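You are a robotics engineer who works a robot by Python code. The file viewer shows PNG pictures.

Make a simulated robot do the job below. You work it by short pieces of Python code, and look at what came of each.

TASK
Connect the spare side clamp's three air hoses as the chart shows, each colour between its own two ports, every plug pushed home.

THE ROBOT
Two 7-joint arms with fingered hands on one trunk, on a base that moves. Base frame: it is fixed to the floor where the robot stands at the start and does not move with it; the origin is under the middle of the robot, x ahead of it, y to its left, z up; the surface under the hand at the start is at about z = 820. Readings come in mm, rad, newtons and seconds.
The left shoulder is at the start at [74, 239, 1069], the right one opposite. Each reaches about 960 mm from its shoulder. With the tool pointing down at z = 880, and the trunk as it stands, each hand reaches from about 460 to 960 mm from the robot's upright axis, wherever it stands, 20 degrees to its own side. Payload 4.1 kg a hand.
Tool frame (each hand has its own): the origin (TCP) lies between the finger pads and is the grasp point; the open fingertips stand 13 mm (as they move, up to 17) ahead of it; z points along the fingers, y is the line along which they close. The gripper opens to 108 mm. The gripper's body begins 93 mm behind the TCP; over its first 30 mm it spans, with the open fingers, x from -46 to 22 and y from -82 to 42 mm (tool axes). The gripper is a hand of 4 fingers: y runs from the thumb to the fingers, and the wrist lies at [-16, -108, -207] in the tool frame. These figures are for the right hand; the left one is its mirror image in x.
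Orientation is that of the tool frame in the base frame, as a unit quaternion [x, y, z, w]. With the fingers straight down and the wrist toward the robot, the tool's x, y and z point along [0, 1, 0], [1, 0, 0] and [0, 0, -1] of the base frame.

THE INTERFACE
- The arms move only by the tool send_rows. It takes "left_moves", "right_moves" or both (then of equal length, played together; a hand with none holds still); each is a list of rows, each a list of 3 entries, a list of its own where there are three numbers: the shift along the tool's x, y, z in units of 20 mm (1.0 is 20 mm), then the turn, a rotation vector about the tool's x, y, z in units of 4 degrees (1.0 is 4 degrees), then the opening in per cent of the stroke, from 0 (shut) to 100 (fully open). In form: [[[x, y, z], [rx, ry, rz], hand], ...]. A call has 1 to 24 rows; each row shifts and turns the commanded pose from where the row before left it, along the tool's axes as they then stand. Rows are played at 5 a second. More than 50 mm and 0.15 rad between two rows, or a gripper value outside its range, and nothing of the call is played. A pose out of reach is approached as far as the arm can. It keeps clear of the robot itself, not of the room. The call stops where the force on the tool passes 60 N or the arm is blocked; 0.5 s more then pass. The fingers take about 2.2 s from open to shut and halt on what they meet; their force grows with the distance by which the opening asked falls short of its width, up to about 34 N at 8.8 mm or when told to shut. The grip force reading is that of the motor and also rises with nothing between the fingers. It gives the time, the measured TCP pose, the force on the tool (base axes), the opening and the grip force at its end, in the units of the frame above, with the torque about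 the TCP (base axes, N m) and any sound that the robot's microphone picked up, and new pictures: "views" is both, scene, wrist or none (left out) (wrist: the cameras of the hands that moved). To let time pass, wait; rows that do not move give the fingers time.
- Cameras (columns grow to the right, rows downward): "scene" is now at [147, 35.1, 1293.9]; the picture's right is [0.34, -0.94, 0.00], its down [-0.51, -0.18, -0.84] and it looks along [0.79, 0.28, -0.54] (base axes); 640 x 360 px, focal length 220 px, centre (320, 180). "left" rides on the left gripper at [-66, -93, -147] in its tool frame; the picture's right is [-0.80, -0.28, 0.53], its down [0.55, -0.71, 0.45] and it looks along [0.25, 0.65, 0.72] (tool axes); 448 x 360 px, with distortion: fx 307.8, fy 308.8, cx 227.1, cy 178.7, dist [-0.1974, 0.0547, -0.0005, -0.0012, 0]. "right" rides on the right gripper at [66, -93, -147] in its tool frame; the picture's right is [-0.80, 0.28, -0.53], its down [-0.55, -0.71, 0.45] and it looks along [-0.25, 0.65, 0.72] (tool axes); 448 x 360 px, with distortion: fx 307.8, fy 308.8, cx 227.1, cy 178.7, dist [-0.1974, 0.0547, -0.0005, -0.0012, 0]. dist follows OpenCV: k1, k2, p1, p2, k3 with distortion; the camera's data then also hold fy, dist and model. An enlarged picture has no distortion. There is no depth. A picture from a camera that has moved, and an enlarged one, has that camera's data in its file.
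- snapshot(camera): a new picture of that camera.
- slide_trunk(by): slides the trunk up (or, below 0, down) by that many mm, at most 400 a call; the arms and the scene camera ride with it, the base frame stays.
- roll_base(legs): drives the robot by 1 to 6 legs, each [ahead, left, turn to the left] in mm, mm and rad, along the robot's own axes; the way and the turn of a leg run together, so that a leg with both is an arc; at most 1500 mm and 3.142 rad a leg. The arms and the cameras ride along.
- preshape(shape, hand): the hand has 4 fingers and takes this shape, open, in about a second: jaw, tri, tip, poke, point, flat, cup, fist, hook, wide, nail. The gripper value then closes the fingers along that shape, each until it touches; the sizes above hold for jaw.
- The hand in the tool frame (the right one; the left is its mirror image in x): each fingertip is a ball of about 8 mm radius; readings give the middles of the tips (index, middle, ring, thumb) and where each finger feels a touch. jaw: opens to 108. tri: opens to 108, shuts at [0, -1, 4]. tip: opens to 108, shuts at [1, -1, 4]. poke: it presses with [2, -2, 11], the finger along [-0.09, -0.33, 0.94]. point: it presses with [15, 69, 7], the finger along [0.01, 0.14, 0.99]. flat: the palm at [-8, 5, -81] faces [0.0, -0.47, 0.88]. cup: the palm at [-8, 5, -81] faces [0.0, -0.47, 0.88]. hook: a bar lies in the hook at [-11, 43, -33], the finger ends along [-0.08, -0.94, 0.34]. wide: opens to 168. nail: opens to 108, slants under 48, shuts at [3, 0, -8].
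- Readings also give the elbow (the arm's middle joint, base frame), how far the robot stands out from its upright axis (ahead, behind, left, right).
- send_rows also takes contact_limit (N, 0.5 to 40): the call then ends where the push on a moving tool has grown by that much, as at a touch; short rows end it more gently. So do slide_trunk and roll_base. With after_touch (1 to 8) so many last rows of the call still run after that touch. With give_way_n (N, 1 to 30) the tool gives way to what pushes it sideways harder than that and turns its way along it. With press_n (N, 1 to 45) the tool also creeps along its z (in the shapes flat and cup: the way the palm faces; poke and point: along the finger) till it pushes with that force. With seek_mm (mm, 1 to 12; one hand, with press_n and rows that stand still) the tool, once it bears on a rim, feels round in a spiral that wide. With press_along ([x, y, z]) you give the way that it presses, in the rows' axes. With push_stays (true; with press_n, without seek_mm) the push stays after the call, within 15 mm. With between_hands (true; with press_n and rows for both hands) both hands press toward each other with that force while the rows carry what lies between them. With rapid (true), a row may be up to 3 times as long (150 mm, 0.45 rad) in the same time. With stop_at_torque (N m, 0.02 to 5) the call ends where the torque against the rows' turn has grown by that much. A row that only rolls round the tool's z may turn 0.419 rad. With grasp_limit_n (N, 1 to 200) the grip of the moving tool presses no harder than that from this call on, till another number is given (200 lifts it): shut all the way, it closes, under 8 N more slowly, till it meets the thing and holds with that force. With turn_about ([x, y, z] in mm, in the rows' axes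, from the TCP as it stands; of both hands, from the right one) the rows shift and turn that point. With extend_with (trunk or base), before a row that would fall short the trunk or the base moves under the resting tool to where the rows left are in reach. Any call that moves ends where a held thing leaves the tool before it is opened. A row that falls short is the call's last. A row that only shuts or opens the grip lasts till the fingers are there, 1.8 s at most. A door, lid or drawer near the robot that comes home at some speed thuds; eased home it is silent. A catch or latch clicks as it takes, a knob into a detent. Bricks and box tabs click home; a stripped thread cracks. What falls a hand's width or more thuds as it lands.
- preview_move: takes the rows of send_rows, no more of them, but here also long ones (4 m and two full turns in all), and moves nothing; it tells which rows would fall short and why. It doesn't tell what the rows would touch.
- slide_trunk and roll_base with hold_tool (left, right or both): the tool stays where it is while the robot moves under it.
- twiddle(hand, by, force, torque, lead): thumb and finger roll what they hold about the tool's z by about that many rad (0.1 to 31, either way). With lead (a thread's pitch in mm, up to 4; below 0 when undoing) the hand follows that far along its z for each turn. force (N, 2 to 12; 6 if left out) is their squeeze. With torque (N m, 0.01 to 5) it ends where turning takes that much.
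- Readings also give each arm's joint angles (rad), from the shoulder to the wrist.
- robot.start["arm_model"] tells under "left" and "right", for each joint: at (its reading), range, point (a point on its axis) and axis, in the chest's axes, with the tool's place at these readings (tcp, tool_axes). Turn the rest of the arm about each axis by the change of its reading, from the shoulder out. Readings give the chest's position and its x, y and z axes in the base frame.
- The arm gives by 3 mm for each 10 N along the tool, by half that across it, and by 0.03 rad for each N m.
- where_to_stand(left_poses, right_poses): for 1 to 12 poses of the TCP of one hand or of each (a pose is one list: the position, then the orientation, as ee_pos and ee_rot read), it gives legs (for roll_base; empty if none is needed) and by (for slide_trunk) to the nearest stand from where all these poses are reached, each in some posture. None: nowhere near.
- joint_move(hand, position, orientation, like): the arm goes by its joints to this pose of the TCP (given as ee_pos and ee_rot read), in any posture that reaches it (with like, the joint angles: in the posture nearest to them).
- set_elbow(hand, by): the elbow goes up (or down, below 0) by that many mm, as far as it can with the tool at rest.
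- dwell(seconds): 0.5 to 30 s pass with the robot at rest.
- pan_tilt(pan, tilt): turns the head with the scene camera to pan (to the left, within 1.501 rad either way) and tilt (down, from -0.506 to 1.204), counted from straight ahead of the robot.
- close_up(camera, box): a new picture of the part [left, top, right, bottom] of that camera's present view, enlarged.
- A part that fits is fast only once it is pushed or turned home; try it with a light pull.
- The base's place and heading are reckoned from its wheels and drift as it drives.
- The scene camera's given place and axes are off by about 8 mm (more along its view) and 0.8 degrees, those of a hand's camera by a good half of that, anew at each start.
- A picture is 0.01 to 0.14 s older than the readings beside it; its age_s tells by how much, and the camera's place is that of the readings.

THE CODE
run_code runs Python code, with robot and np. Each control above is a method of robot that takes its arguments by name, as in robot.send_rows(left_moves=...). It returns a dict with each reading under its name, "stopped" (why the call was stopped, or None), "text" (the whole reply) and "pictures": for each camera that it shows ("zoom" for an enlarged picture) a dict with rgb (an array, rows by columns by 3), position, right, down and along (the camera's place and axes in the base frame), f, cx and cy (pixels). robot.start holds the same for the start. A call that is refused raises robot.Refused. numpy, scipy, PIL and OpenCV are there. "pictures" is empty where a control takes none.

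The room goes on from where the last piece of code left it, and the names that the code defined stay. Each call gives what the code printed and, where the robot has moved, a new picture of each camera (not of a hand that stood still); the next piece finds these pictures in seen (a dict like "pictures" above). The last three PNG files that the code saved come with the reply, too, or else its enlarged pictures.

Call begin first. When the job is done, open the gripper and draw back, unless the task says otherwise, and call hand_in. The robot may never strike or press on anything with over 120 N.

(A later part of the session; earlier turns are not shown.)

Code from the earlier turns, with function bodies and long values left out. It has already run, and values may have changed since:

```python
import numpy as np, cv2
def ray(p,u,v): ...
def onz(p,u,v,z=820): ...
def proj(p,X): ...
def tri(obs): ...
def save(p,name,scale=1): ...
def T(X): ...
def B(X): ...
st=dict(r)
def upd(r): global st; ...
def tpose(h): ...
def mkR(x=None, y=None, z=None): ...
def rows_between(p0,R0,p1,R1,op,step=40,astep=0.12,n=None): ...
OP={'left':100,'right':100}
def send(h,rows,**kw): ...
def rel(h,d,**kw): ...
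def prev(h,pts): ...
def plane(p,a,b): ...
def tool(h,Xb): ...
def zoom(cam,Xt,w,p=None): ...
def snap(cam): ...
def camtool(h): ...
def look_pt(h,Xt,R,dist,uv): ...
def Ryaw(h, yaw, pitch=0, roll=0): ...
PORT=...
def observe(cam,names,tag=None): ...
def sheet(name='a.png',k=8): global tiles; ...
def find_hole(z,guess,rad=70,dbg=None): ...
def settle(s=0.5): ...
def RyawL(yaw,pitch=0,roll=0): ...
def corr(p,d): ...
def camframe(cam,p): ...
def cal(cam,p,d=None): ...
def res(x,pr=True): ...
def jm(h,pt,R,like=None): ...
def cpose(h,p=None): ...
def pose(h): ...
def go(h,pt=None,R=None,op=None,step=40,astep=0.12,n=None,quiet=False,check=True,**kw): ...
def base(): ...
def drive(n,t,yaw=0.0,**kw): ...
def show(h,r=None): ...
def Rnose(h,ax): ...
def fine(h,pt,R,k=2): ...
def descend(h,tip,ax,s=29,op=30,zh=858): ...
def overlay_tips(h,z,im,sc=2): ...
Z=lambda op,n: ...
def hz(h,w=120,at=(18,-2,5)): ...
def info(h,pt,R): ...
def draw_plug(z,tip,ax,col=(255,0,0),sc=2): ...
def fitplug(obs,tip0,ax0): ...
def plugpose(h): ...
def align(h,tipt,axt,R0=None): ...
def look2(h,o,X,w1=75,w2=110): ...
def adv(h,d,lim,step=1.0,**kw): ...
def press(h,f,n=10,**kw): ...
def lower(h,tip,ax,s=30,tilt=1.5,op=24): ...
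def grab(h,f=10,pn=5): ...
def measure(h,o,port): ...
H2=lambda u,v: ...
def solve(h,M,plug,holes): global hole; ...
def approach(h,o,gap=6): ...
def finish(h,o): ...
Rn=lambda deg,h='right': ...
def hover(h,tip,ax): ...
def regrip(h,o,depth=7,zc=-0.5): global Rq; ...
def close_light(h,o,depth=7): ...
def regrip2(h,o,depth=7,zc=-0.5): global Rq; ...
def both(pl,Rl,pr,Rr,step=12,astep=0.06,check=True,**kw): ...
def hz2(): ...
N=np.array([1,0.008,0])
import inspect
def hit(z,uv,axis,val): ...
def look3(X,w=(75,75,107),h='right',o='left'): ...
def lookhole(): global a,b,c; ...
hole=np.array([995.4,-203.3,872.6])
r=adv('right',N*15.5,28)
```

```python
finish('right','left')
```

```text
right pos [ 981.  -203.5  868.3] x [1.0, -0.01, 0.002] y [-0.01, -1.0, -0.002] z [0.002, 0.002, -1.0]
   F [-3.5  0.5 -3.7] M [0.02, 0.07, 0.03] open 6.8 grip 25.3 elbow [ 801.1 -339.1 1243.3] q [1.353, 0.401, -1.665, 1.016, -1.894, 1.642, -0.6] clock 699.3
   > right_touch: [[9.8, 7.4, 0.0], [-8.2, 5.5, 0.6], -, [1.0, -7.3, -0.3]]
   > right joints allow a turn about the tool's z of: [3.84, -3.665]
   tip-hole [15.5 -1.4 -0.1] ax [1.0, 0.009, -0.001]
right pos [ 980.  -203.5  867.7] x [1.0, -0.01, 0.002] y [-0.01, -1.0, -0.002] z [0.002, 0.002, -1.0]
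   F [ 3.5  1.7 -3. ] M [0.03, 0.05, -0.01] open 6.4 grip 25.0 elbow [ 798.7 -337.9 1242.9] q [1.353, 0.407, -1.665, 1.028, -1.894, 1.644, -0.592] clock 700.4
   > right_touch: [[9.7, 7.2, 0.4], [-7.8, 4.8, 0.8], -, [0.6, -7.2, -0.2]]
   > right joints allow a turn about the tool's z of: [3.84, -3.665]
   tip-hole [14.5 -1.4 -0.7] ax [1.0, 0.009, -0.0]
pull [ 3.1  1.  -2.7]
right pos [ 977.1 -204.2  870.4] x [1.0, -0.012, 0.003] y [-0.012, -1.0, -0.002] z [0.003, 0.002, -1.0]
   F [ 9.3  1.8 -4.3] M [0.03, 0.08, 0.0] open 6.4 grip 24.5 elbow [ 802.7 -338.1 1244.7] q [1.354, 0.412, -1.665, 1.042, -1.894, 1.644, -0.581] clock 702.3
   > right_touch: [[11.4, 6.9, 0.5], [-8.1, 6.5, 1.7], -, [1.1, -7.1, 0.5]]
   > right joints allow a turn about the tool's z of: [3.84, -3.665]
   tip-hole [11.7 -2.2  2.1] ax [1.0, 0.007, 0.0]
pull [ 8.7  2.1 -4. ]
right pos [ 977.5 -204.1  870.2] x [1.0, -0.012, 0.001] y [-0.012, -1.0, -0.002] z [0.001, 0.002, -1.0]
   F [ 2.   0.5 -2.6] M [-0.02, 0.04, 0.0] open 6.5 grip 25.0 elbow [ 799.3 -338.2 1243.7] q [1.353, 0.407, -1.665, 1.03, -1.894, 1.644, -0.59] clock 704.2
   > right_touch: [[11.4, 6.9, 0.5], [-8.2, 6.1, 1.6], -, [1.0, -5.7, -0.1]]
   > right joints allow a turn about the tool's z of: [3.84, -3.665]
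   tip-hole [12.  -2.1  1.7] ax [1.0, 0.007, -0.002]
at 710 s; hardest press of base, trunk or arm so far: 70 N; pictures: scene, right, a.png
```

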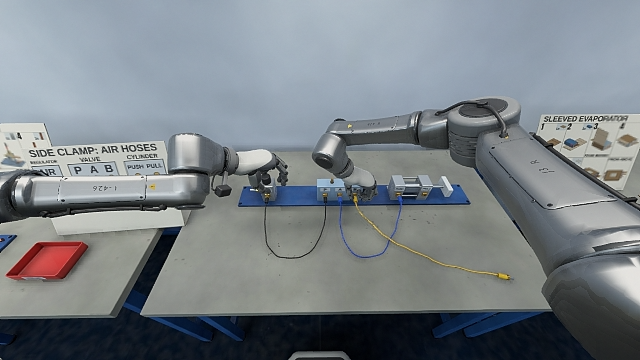

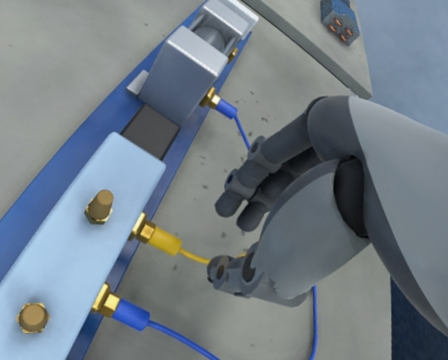

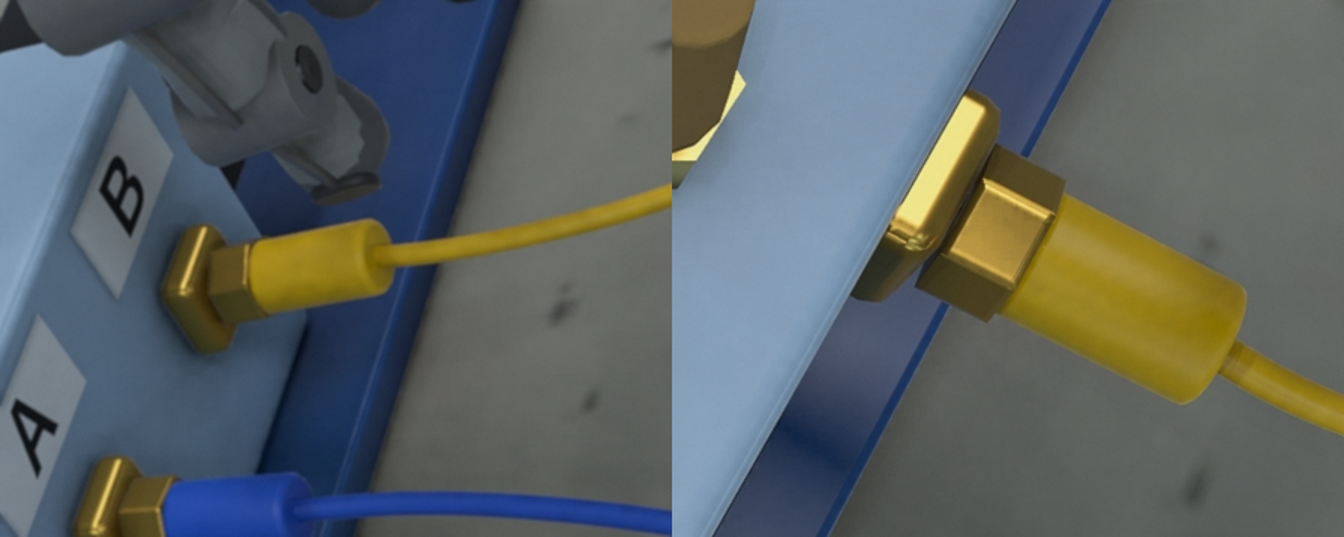

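```python
go('right',[880,-215,975],step=20,op=30)
print(tpose('left')[0],T(st['left_elbow']),T(st['right_elbow']))
r=drive(332,-340)
S=cal('scene',robot.snapshot(camera='scene')['pictures']['scene'])
z=cal('scene',zoom('scene',[705,-600,829],107));save(z,'a.png',2)
```

```text
right pos [ 882.3 -216.3  973.4] x [1.0, -0.011, 0.008] y [-0.011, -1.0, -0.003] z [0.008, 0.003, -1.0]
   F [-0.9 -0.6  0.4] M [-0.06, -0.04, -0.06] open 33.3 grip 0.0 elbow [ 798.3 -400.4 1326.3] q [1.485, 0.623, -1.669, 1.58, -1.754, 1.775, -0.288] clock 711.4
   > right joints allow a turn about the tool's z of: [3.665, -3.84]
[ 886.    54.8 1046.5] [ 638.9  478.7 1273.7] [ 798.3 -400.4 1326.3]
base [328.001, -338.917, 0.001] None chest [ 337.3 -336.9 1311.6]
at 713 s; hardest press of base, trunk or arm so far: 70 N; pictures: scene, right, left, a.png
```

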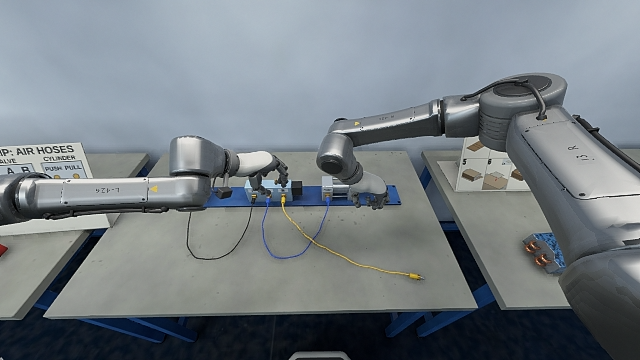

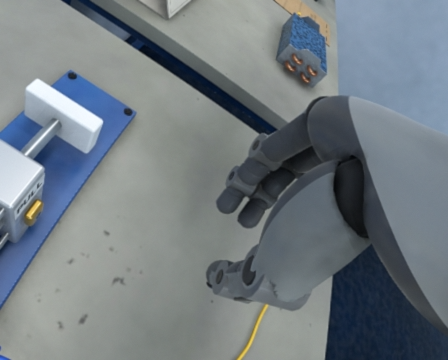

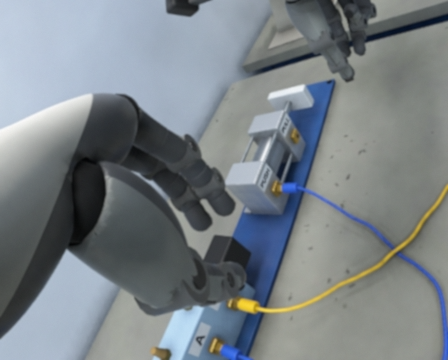

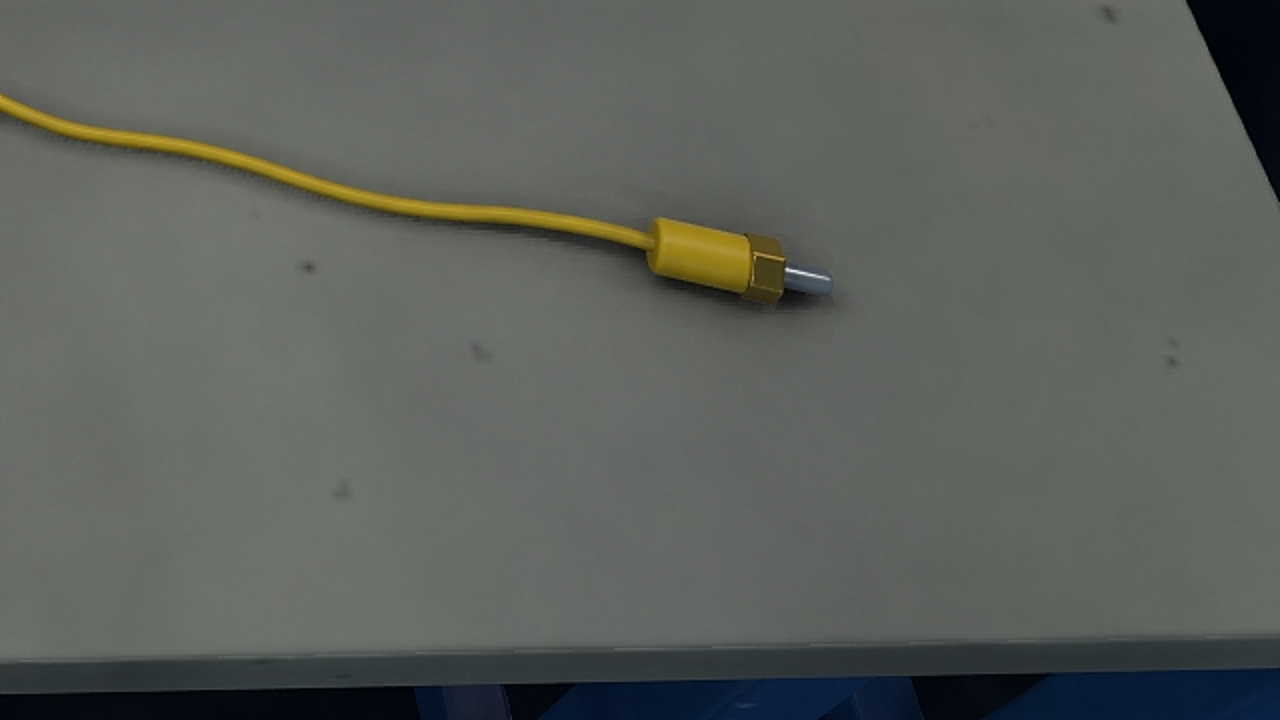

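```python
tip=T(onz(z,*H2(832,283),829));rear=T(onz(z,*H2(652,243),829));ax=tip-rear;L=np.linalg.norm(ax);ax/=L
hd=np.degrees(np.arctan2(ax[1],ax[0]));print(tip,rear,L,hd)
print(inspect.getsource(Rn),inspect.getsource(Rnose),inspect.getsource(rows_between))
cpt=tip-ax*29
p0,R0=pose('right')
rows=rows_between(p0,R0,B([cpt[0],cpt[1],950]),Rnose('right',ax),30,n=8)+rows_between(B([cpt[0],cpt[1],950]),Rnose('right',ax),B([cpt[0],cpt[1],833]),Rnose('right',ax),30,n=3)
print(robot.preview_move(right_moves=rows)['text'])
```

```text
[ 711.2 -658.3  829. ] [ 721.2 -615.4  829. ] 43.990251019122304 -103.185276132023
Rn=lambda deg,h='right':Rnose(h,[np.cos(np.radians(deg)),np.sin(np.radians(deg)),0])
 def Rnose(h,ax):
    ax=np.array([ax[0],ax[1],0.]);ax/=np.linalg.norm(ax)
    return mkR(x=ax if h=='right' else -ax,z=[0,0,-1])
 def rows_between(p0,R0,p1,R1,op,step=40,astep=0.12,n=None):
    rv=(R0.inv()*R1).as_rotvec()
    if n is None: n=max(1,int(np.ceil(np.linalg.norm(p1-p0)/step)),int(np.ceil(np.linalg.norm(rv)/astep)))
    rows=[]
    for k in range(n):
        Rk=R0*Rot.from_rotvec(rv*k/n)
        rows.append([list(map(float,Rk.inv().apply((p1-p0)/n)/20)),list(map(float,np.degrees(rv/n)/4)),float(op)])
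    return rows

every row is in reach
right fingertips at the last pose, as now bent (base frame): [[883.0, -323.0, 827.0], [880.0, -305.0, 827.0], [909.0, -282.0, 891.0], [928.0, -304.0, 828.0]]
at 713 s; hardest press of base, trunk or arm so far: 70 N; pictures: scene
```

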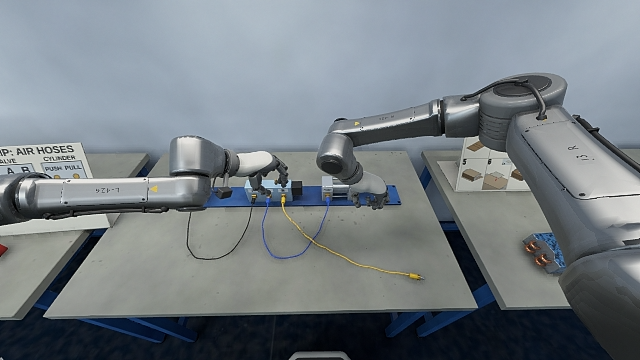

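```python
go('right',[cpt[0],cpt[1],960],Rnose('right',ax),step=25,astep=0.1,op=30)
z=hover('right',tip,ax)
```

```text
right pos [ 717.4 -631.4  958.3] x [-0.232, -0.973, -0.006] y [-0.973, 0.232, 0.001] z [0.0, 0.006, -1.0]
   F [-0.3 -0.3  0.7] M [0.02, -0.03, -0.01] open 33.3 grip 0.0 elbow [ 652.8 -883.5 1317. ] q [1.141, 1.234, -1.639, 1.824, -1.15, 1.363, 0.878] clock 718.0
   > right joints allow a turn about the tool's z of: [1.745, -2.793]
right pos [ 717.7 -631.   863. ] x [-0.232, -0.973, 0.002] y [-0.973, 0.232, -0.003] z [0.003, -0.003, -1.0]
   F [ 0.4  0.1 -0.6] M [-0.03, -0.02, -0.01] open 33.3 grip 0.0 elbow [ 665.8 -863.9 1261. ] q [1.016, 1.103, -1.672, 1.656, -1.23, 1.267, 0.81] clock 720.4
   > right joints allow a turn about the tool's z of: [4.189, -2.967]
at 721 s; hardest press of base, trunk or arm so far: 70 N; pictures: scene, right, left, a.png
```

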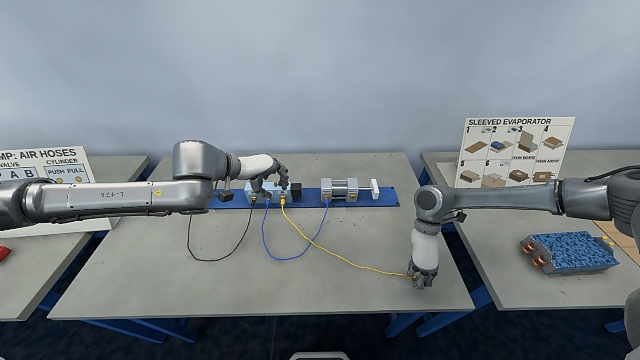

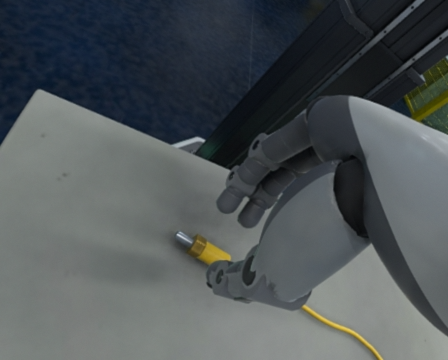

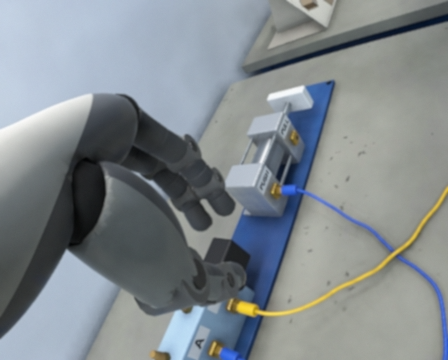

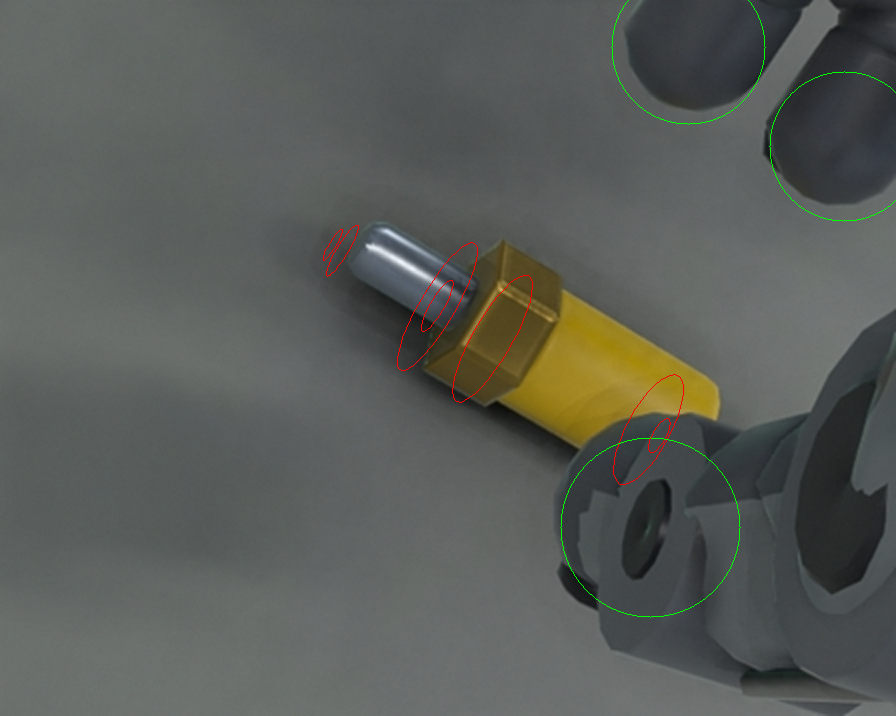

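```python
tip2=T(onz(z,*H2(364,243),829));m2=T(onz(z,*H2(600,381),829));ax2=tip2-m2;print(tip2,m2,np.linalg.norm(ax2),np.degrees(np.arctan2(ax2[1],ax2[0])))
ax2/=np.linalg.norm(ax2);ax=(ax+ax2)/2;ax/=np.linalg.norm(ax)
tip=m2+ax*np.linalg.norm(tip2-m2)
z=lower('right',tip,ax,s=29.5,tilt=1.0)
```

```text
[ 710.  -654.9  829. ] [ 716.8 -625.3  829. ] 30.347902604260597 -103.08882718437596
right pos [ 717.  -625.   834.1] x [-0.226, -0.974, -0.001] y [-0.974, 0.226, -0.015] z [0.015, -0.003, -1.0]
   F [0.  0.5 0.4] M [0.04, -0.02, 0.03] open 25.4 grip 0.1 elbow [ 666.7 -856.3 1238.3] q [0.979, 1.054, -1.679, 1.606, -1.258, 1.229, 0.798] clock 724.5
   STOPPED stopped in row 8 (right hand): the force on the tool changed by as much as was asked; the commanded pose now l
   > right joints allow a turn about the tool's z of: [4.189, -2.967]
tip in tool [30.7  0.2  5.1]
at 725 s; hardest press of base, trunk or arm so far: 70 N; pictures: scene, right, a.png
```

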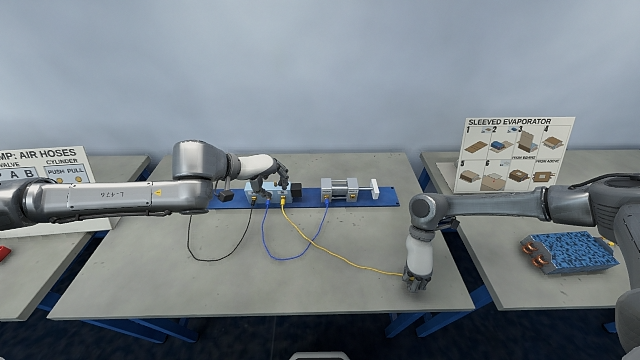

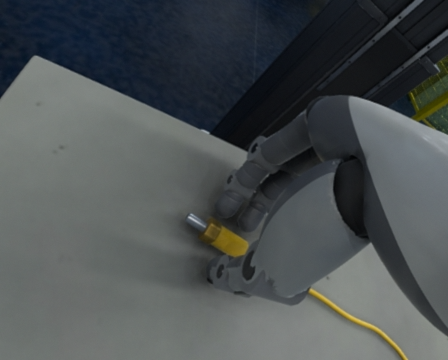

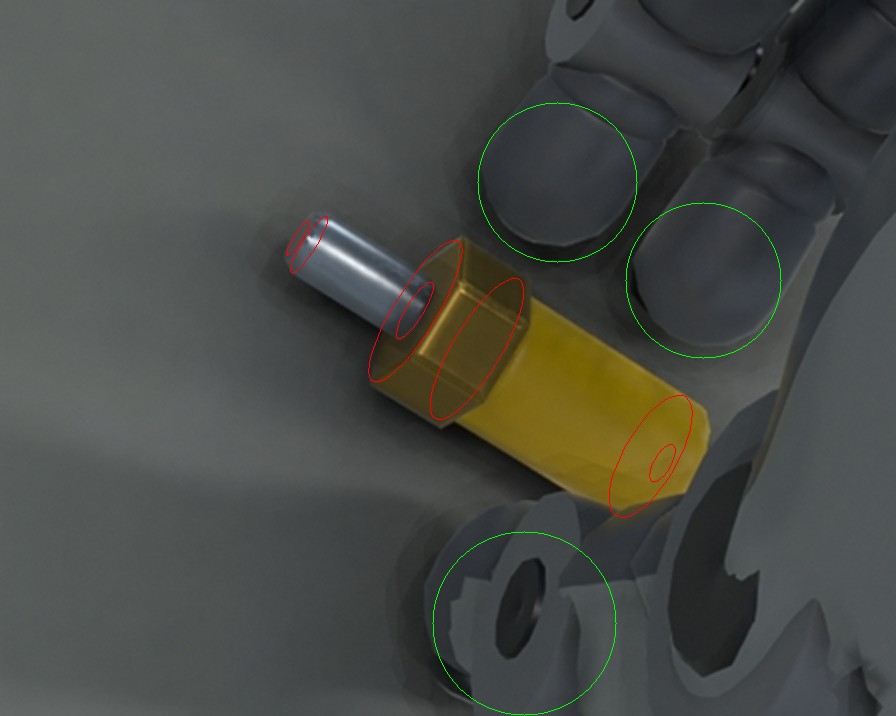

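```python
grab('right',f=9,pn=6)
```

```text
right pos [ 716.8 -625.5  834.3] x [-0.226, -0.974, 0.001] y [-0.974, 0.226, -0.016] z [0.016, -0.005, -1.0]
   F [-1.1 -3.   7.1] M [-0.05, 0.18, 0.04] open 25.5 grip 0.0 elbow [ 666.7 -856.3 1238.3] q [0.979, 1.054, -1.679, 1.606, -1.26, 1.23, 0.798] clock 725.7
   > right_mean force: [-0.04, -0.47, 5.69]
   > right_touch: [[11.3, 20.9, 13.0], -, -, -]
   > right joints allow a turn about the tool's z of: [4.189, -2.967]
right pos [ 716.7 -626.8  834. ] x [-0.229, -0.974, -0.002] y [-0.973, 0.229, -0.018] z [0.018, -0.003, -1.0]
   F [-0.7 -0.3  6.5] M [0.01, 0.08, 0.03] open 10.0 grip 9.3 elbow [ 666.9 -857.3 1241.1] q [0.977, 1.054, -1.679, 1.607, -1.262, 1.227, 0.799] clock 728.8
   > right_mean force: [-0.66, -0.81, 6.17]
   > right_touch: [[7.8, 10.9, 9.4], [-8.6, 5.8, 4.8], -, [0.0, -7.3, 4.4]]
   > right joints allow a turn about the tool's z of: [4.189, -2.967]
[[9.6, 12.2, 3.8], [-9.2, 12.5, 4.1], [-27.1, -3.8, -71.3], [0.4, -13.0, 3.6]]
right pos [ 718.7 -624.8  845.5] x [-0.227, -0.974, -0.003] y [-0.974, 0.227, -0.02] z [0.02, -0.002, -1.0]
   F [-0.2  0.4 -0.7] M [0.03, 0.05, 0.02] open 9.6 grip 9.0 elbow [ 665.9 -861.  1247.7] q [0.991, 1.075, -1.672, 1.635, -1.258, 1.237, 0.812] clock 731.8
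   > right_mean force: [0.08, 0.0, -0.32]
   > right_touch: [[10.5, 5.8, 7.5], [-8.3, 6.1, 5.4], -, [-0.3, -6.7, 5.5]]
[[9.6, 12.2, 3.8], [-9.1, 12.8, 3.9], [-27.1, -3.8, -71.3], [0.4, -13.0, 3.6]]
at 732 s; hardest press of base, trunk or arm so far: 70 N; pictures: scene, right, a.png
```

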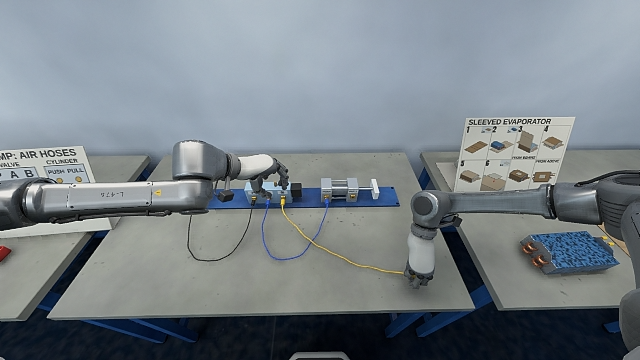

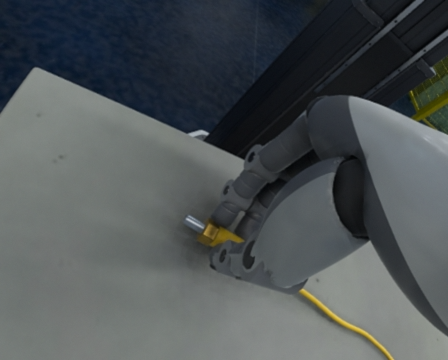

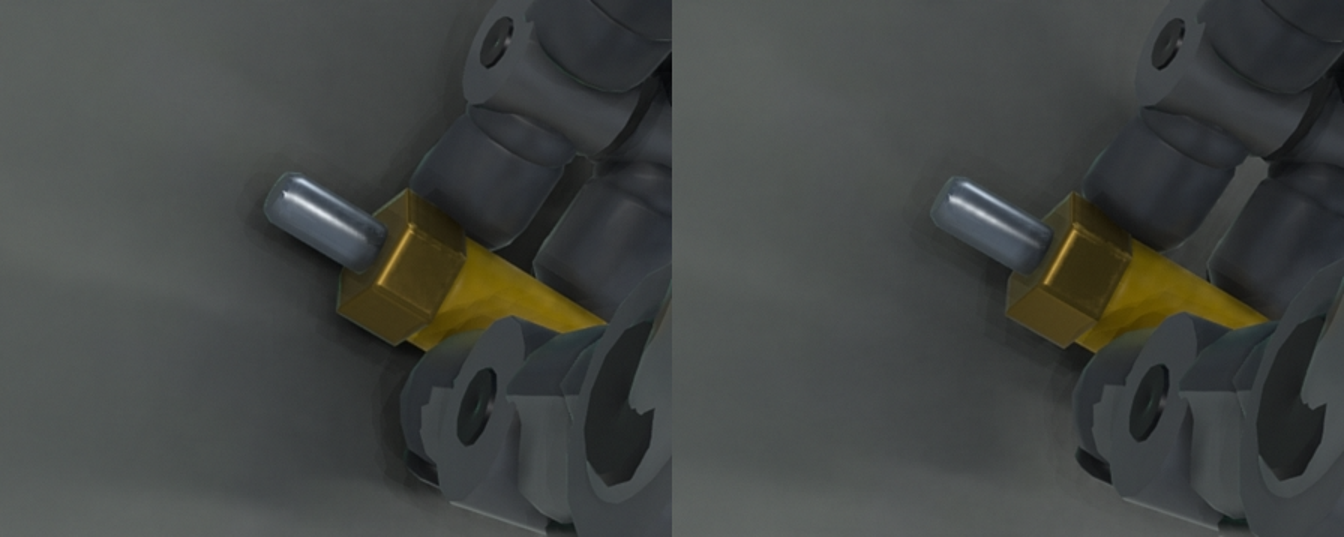

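```python
for pt,hd in [([775,-595,852],-72),([845,-545,866],-35),([908,-474,884],0)]:
    r=go('right',pt,Rn(hd),step=9,astep=0.05,quiet=True);print(st['right_touch'] if 'right_touch' in st else None, st.get('right_gripper_width'))
r=settle();show('right',r)
print(PORT['PULL'])
z=cal('left',zoom('left',PORT['PULL'],110));z2=cal('scene',zoom('scene',PORT['PULL'],107));save(z,'a.png',2);save(z2,'b.png',2)
```

```text
[[9.4, 6.1, 7.1], [-9.0, 5.1, 5.5], None, [0.0, -7.4, 5.2]] None
[[10.4, 5.9, 5.7], [-10.2, 4.2, 6.5], None, [-0.3, -6.9, 4.5]] None
[[9.5, 4.4, 6.3], [-9.4, 6.1, 4.7], None, [-0.1, -7.7, 4.7]] None
right pos [ 907.9 -473.9  885.1] x [1.0, -0.004, -0.0] y [-0.004, -1.0, 0.001] z [-0.0, -0.001, -1.0]
   F [0.1 0.1 0.4] M [-0.02, 0.01, 0.02] open 8.0 grip 9.1 elbow [ 799.9 -621.  1289. ] q [1.426, 0.457, -1.833, 1.307, -1.768, 1.585, -0.363] clock 741.9
   > right_mean force: [0.14, -0.18, -0.4]
   > right_touch: [[9.5, 4.8, 7.0], [-9.3, 5.2, 5.9], -, [-0.4, -7.0, 5.0]]
[ 999.8 -472.8  870.7]
at 742 s; hardest press of base, trunk or arm so far: 70 N; pictures: scene, right, a.png, b.png
```

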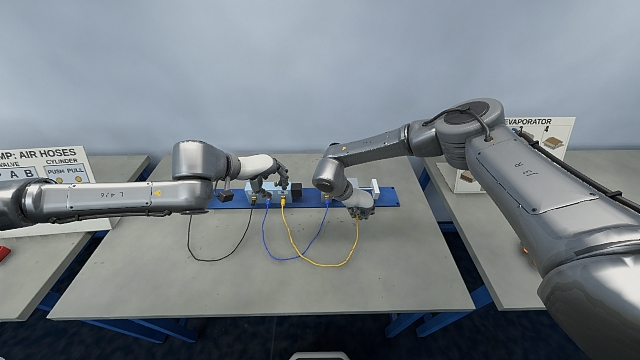

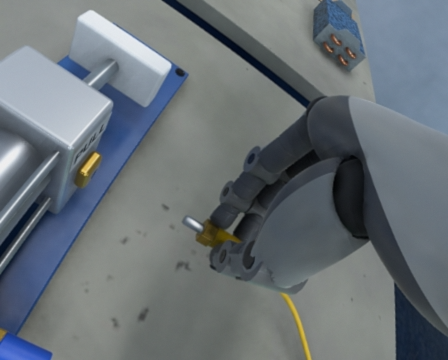

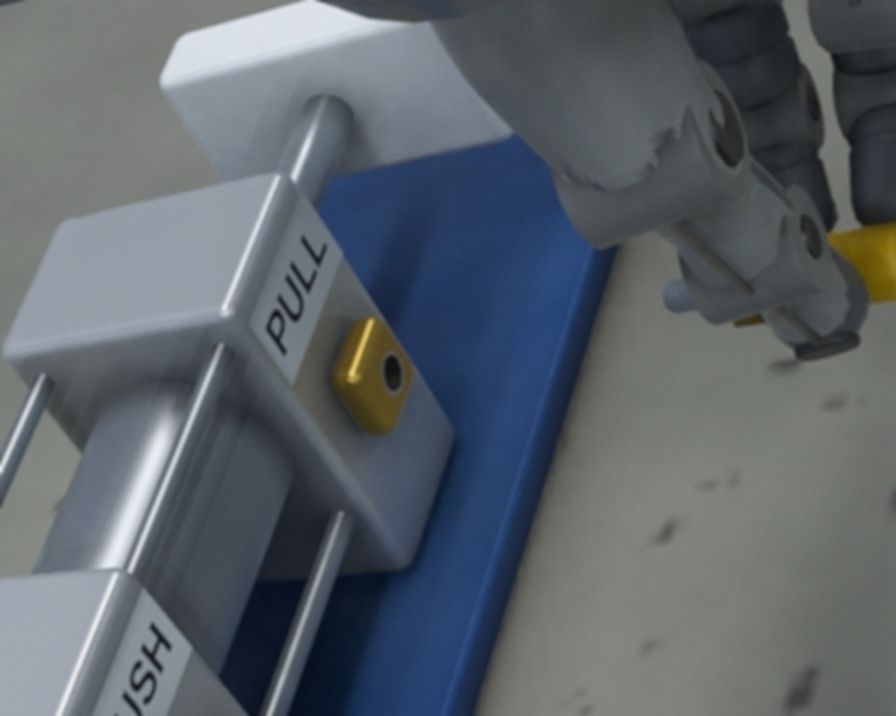

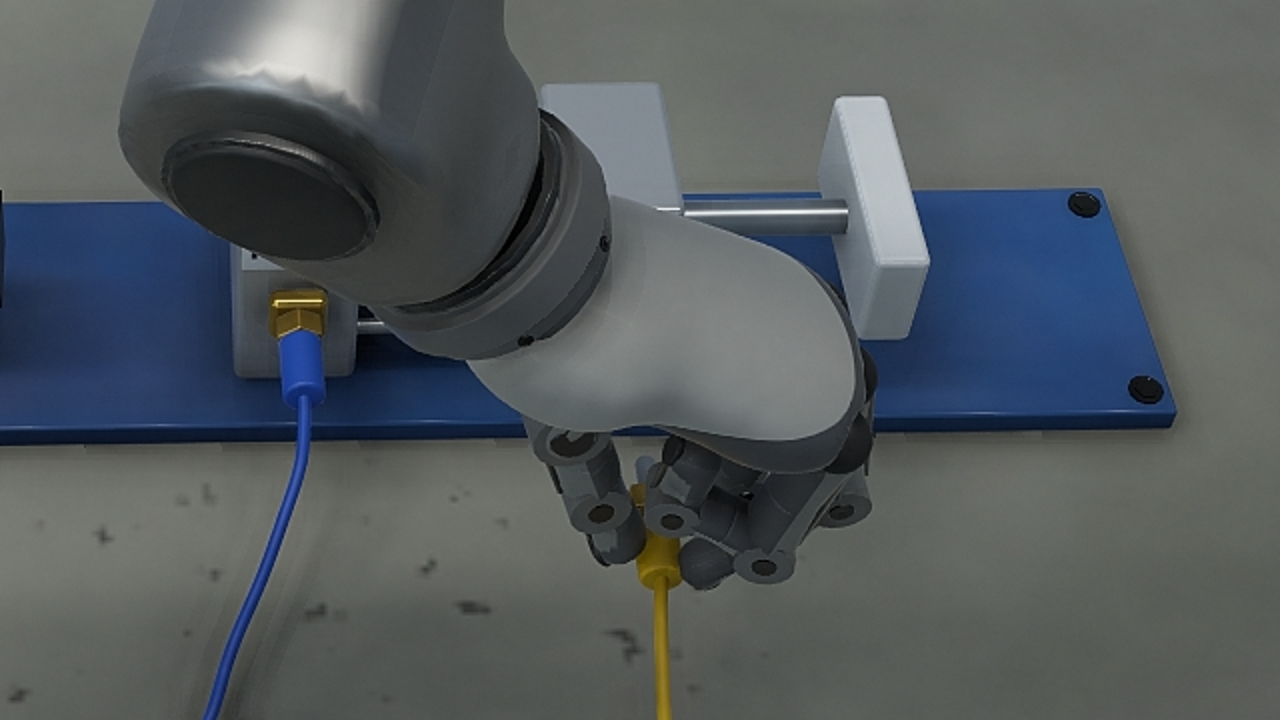

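```python
PORT['PULL']=T(onz(z,*H2(393,373),872));print(PORT['PULL'])
M=measure('right','left','PULL')
```

```text
[ 998.4 -472.   872. ]
at 742 s; hardest press of base, trunk or arm so far: 70 N; pictures: a.png, b.png
```

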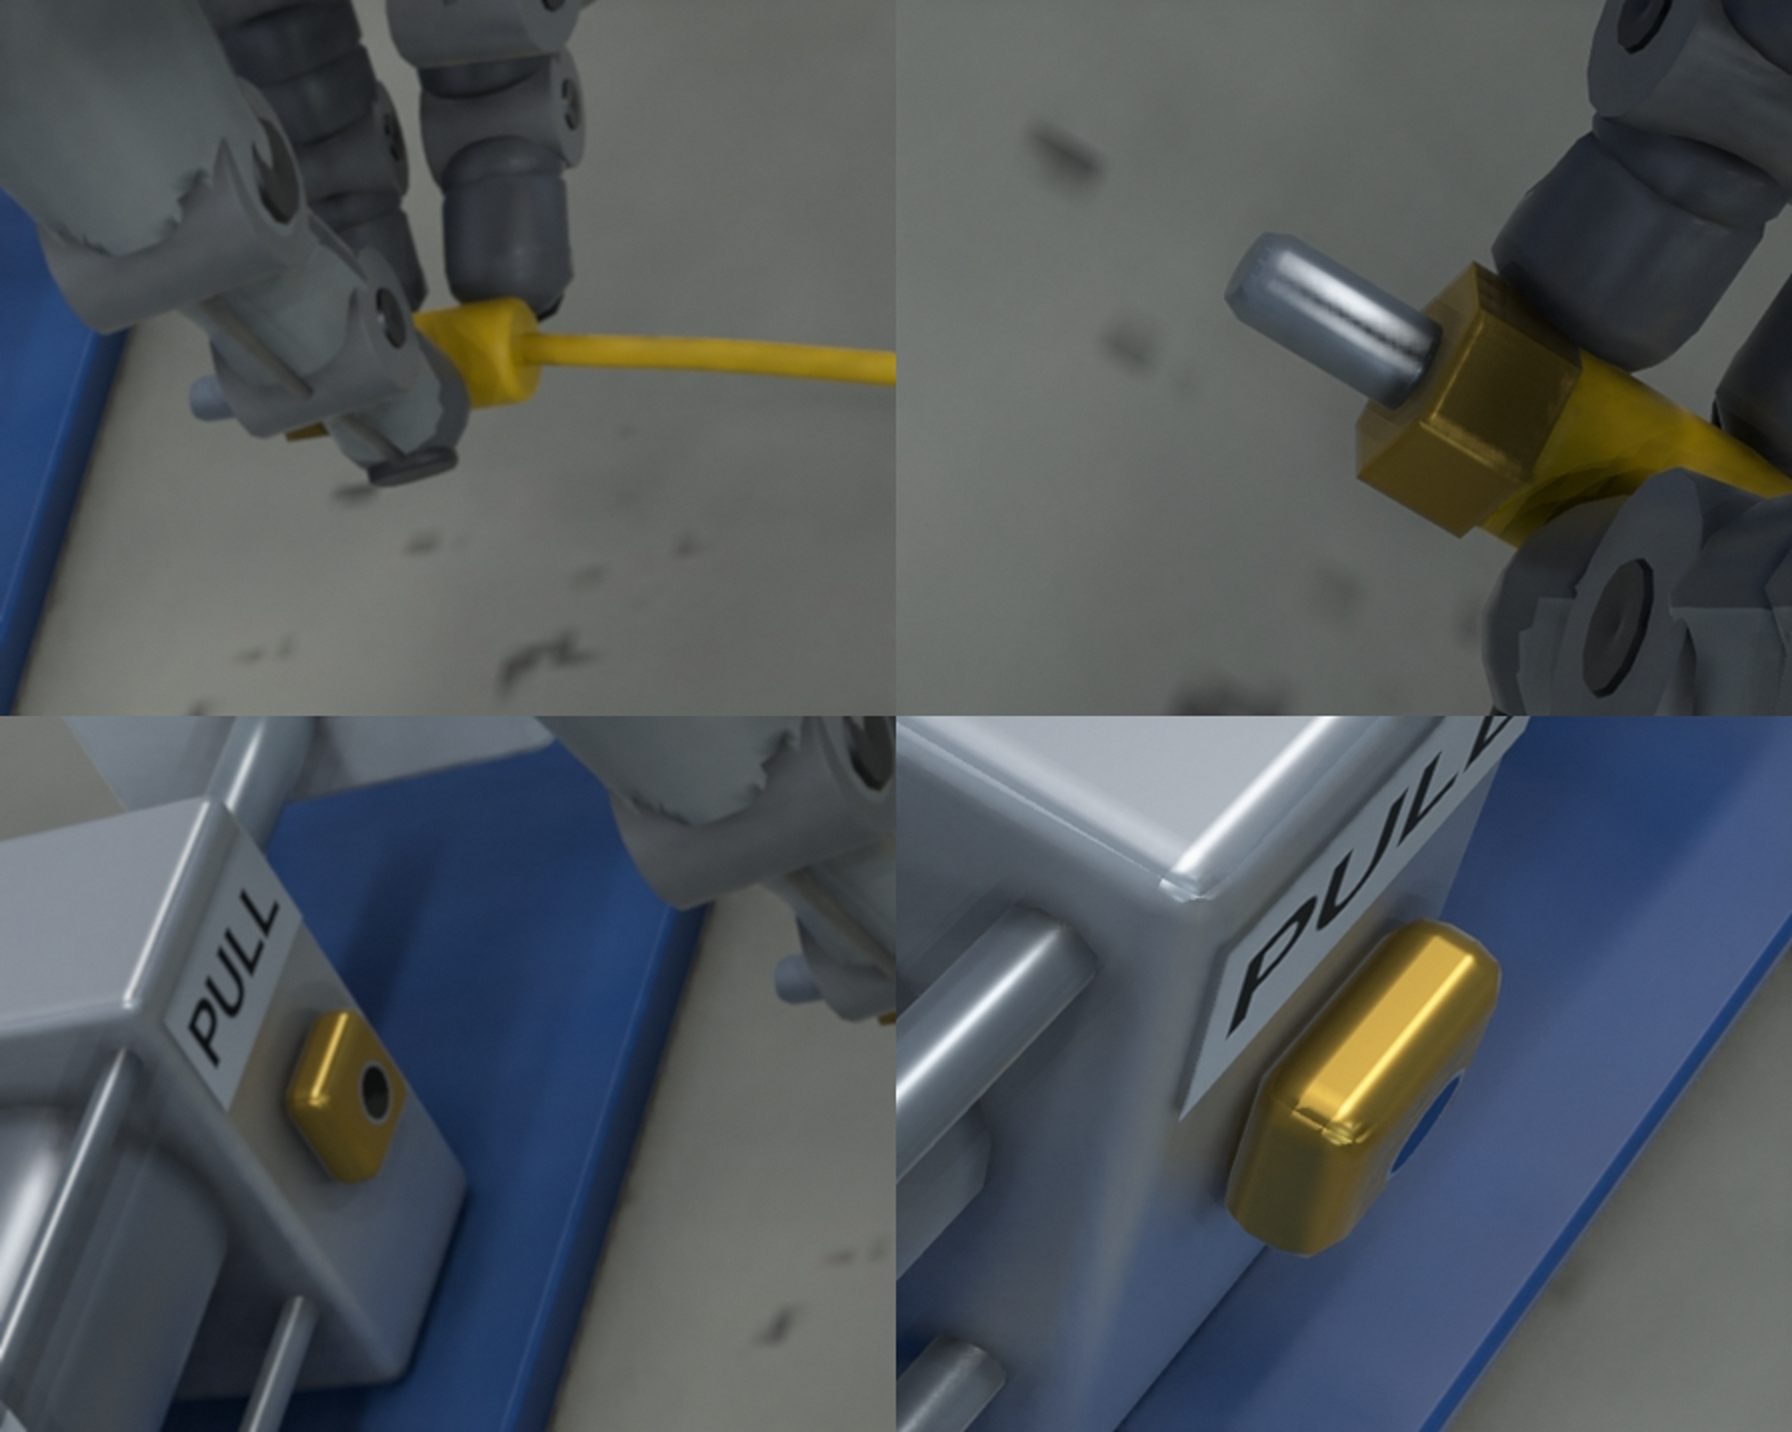

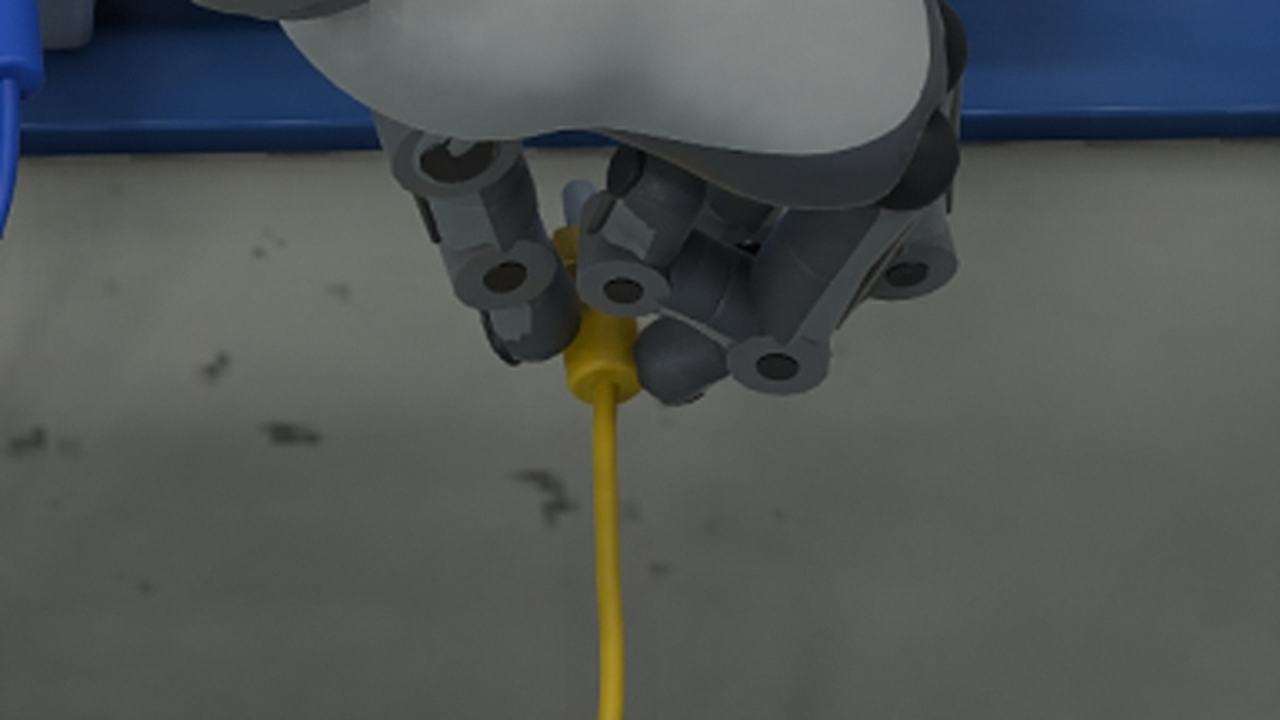

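```python
solve('right',M,[('o',0,(196,400)),('o',44,(525,350)),('h',0,(1246-896,268)),('h',12,(1412-896,364)),('s',0,(578,186)),('s',44,(605,386))],[('op',(374,1092-716)),('hp',(1428-896,1122-716))])
print(N)
```

```text
hole [ 998.2 -470.5  872.8] [0.7 0.7] [array([ 998.7, -472.1,  872. ]), array([ 998.6, -470.3,  872. ])]
tip [ 939.1 -473.6  878.7] tool [31.2 -0.4  6.5] [0.999, 0.011, 0.04] res [-0.  -0.3  0.5  0.1 -0.6  0.4 -0.7 -0.1 -0.8 -0.7  0.4 -0.6  0.6 -0.  -0.  -0. ]
[1. 0. 0.]
at 742 s; hardest press of base, trunk or arm so far: 70 N; pictures: none, as the robot has not moved
```

```python
a,b=approach('right','left',gap=7)
a,b,c=look3(hole-N*8,(75,75,64));print(tpose('right')[0],plugpose('right')[0]-hole)
```

```text
err [ 2.2 -1.3  0.9]
right pos [ 957.8 -471.8  878.8] x [0.999, 0.025, 0.045] y [0.025, -1.0, 0.005] z [0.045, -0.004, -0.999]
   F [-0.5 -0.8  0.6] M [0.02, 0.0, 0.0] open 9.1 grip 9.1 elbow [ 799.8 -599.8 1282.4] q [1.422, 0.405, -1.834, 1.136, -1.808, 1.539, -0.476] clock 747.4
   > right_touch: [[10.4, 5.2, 5.0], [-9.4, 4.8, 4.9], -, [-0.2, -7.6, 5.0]]
   > right joints allow a turn about the tool's z of: [3.665, -3.665]
   tip-hole [-8.9 -0.1  1. ] ax [1.0, 0.014, 0.005]
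[ 957.8 -471.8  878.8] [-8.9 -0.1  1. ]
at 747 s; hardest press of base, trunk or arm so far: 70 N; pictures: scene, right, a.png, b.png
```

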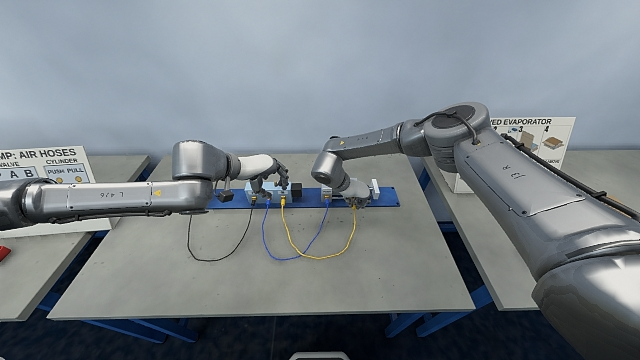

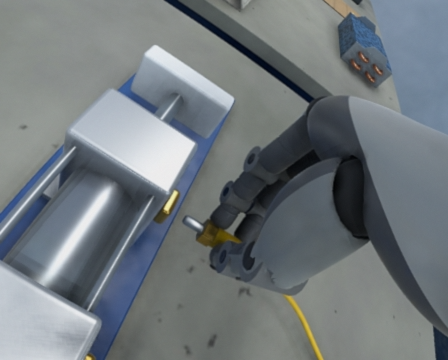

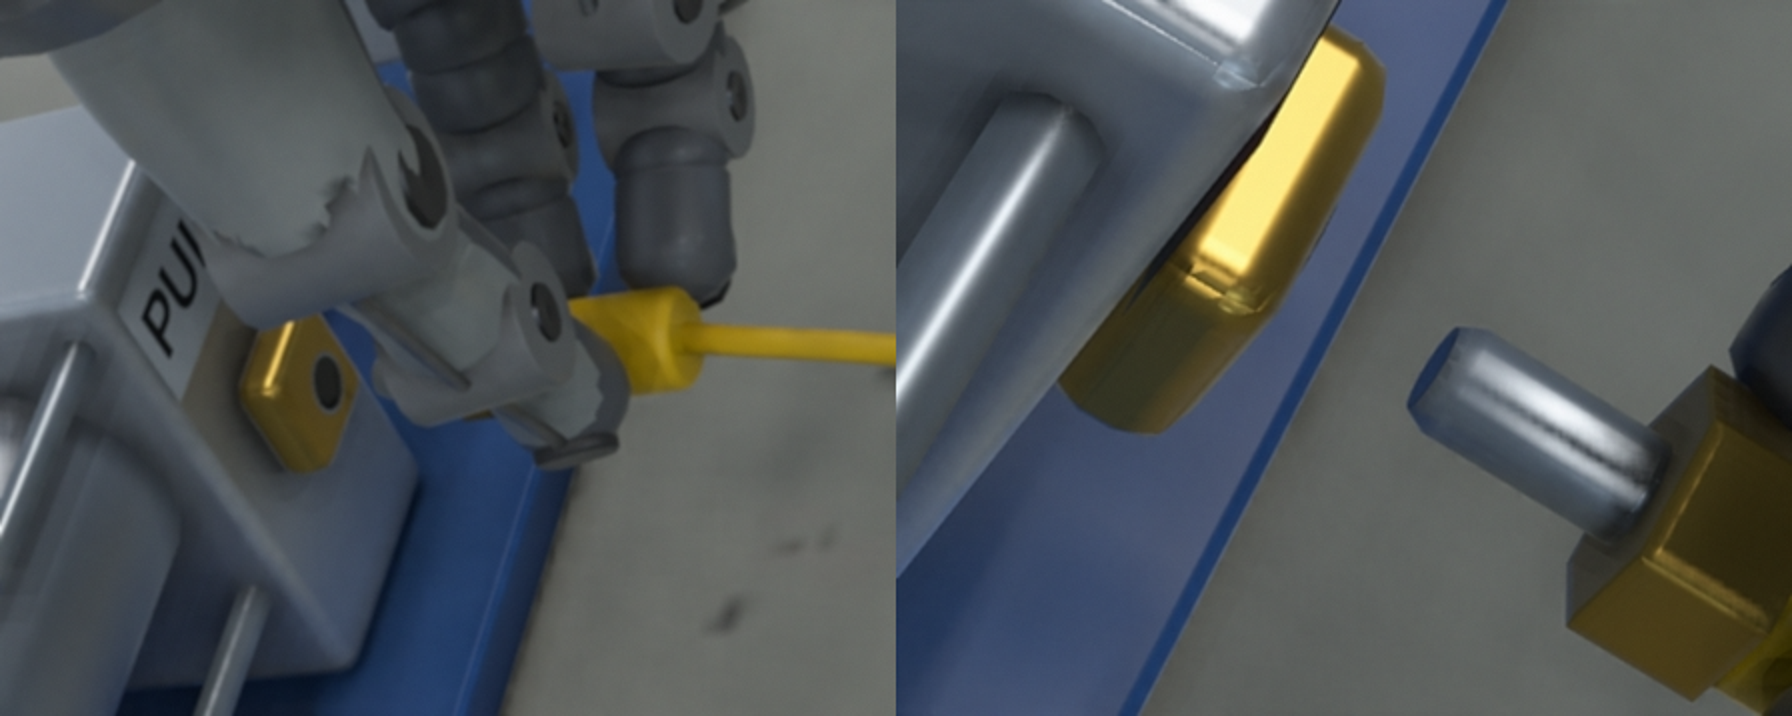

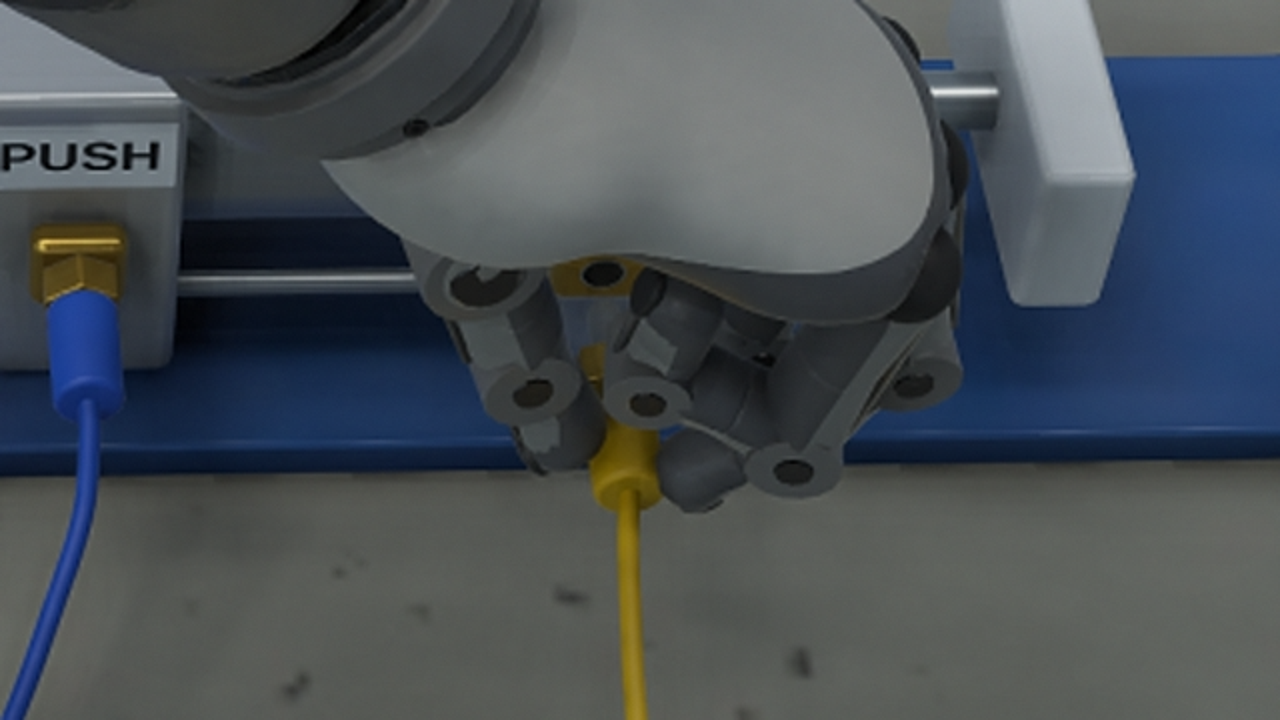

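```python
print('right tip',hit(b,H2(1435-896,368),2,872),'base',hit(b,H2(1635-896,487),2,872),'hole',hit(b,H2(1312-896,250),2,872))
print('left hole',hit(a,H2(328,384),2,872),'rear',hit(a,H2(686,338),2,872))
print('scene hole',hit(c,H2(603,274),2,872),'rear',hit(c,H2(628,494),2,872),'tip',hit(c,H2(604,307),2,872))
def crop(c,x0=260,y0=100,w=90):
    im=np.asarray(c['rgb']).astype(np.uint8)[y0:y0+w,x0:x0+w]
    im=np.clip((im/255.)**0.6*255*1.1,0,255).astype(np.uint8)
    save(cv2.resize(im,None,fx=9,fy=9,interpolation=cv2.INTER_CUBIC),'b.png',1)
crop(c,260,115)
```

```text
right tip [ 988.8 -471.2  872. ] base [ 976.2 -471.4  872. ] hole [ 997.5 -473.4  872. ]
left hole [ 998.3 -471.7  872. ] rear [ 946.5 -470.6  872. ]
scene hole [ 998.7 -471.5  872. ] rear [ 947.2 -470.5  872. ] tip [ 990.6 -470.8  872. ]
at 747 s; hardest press of base, trunk or arm so far: 70 N; pictures: b.png
```

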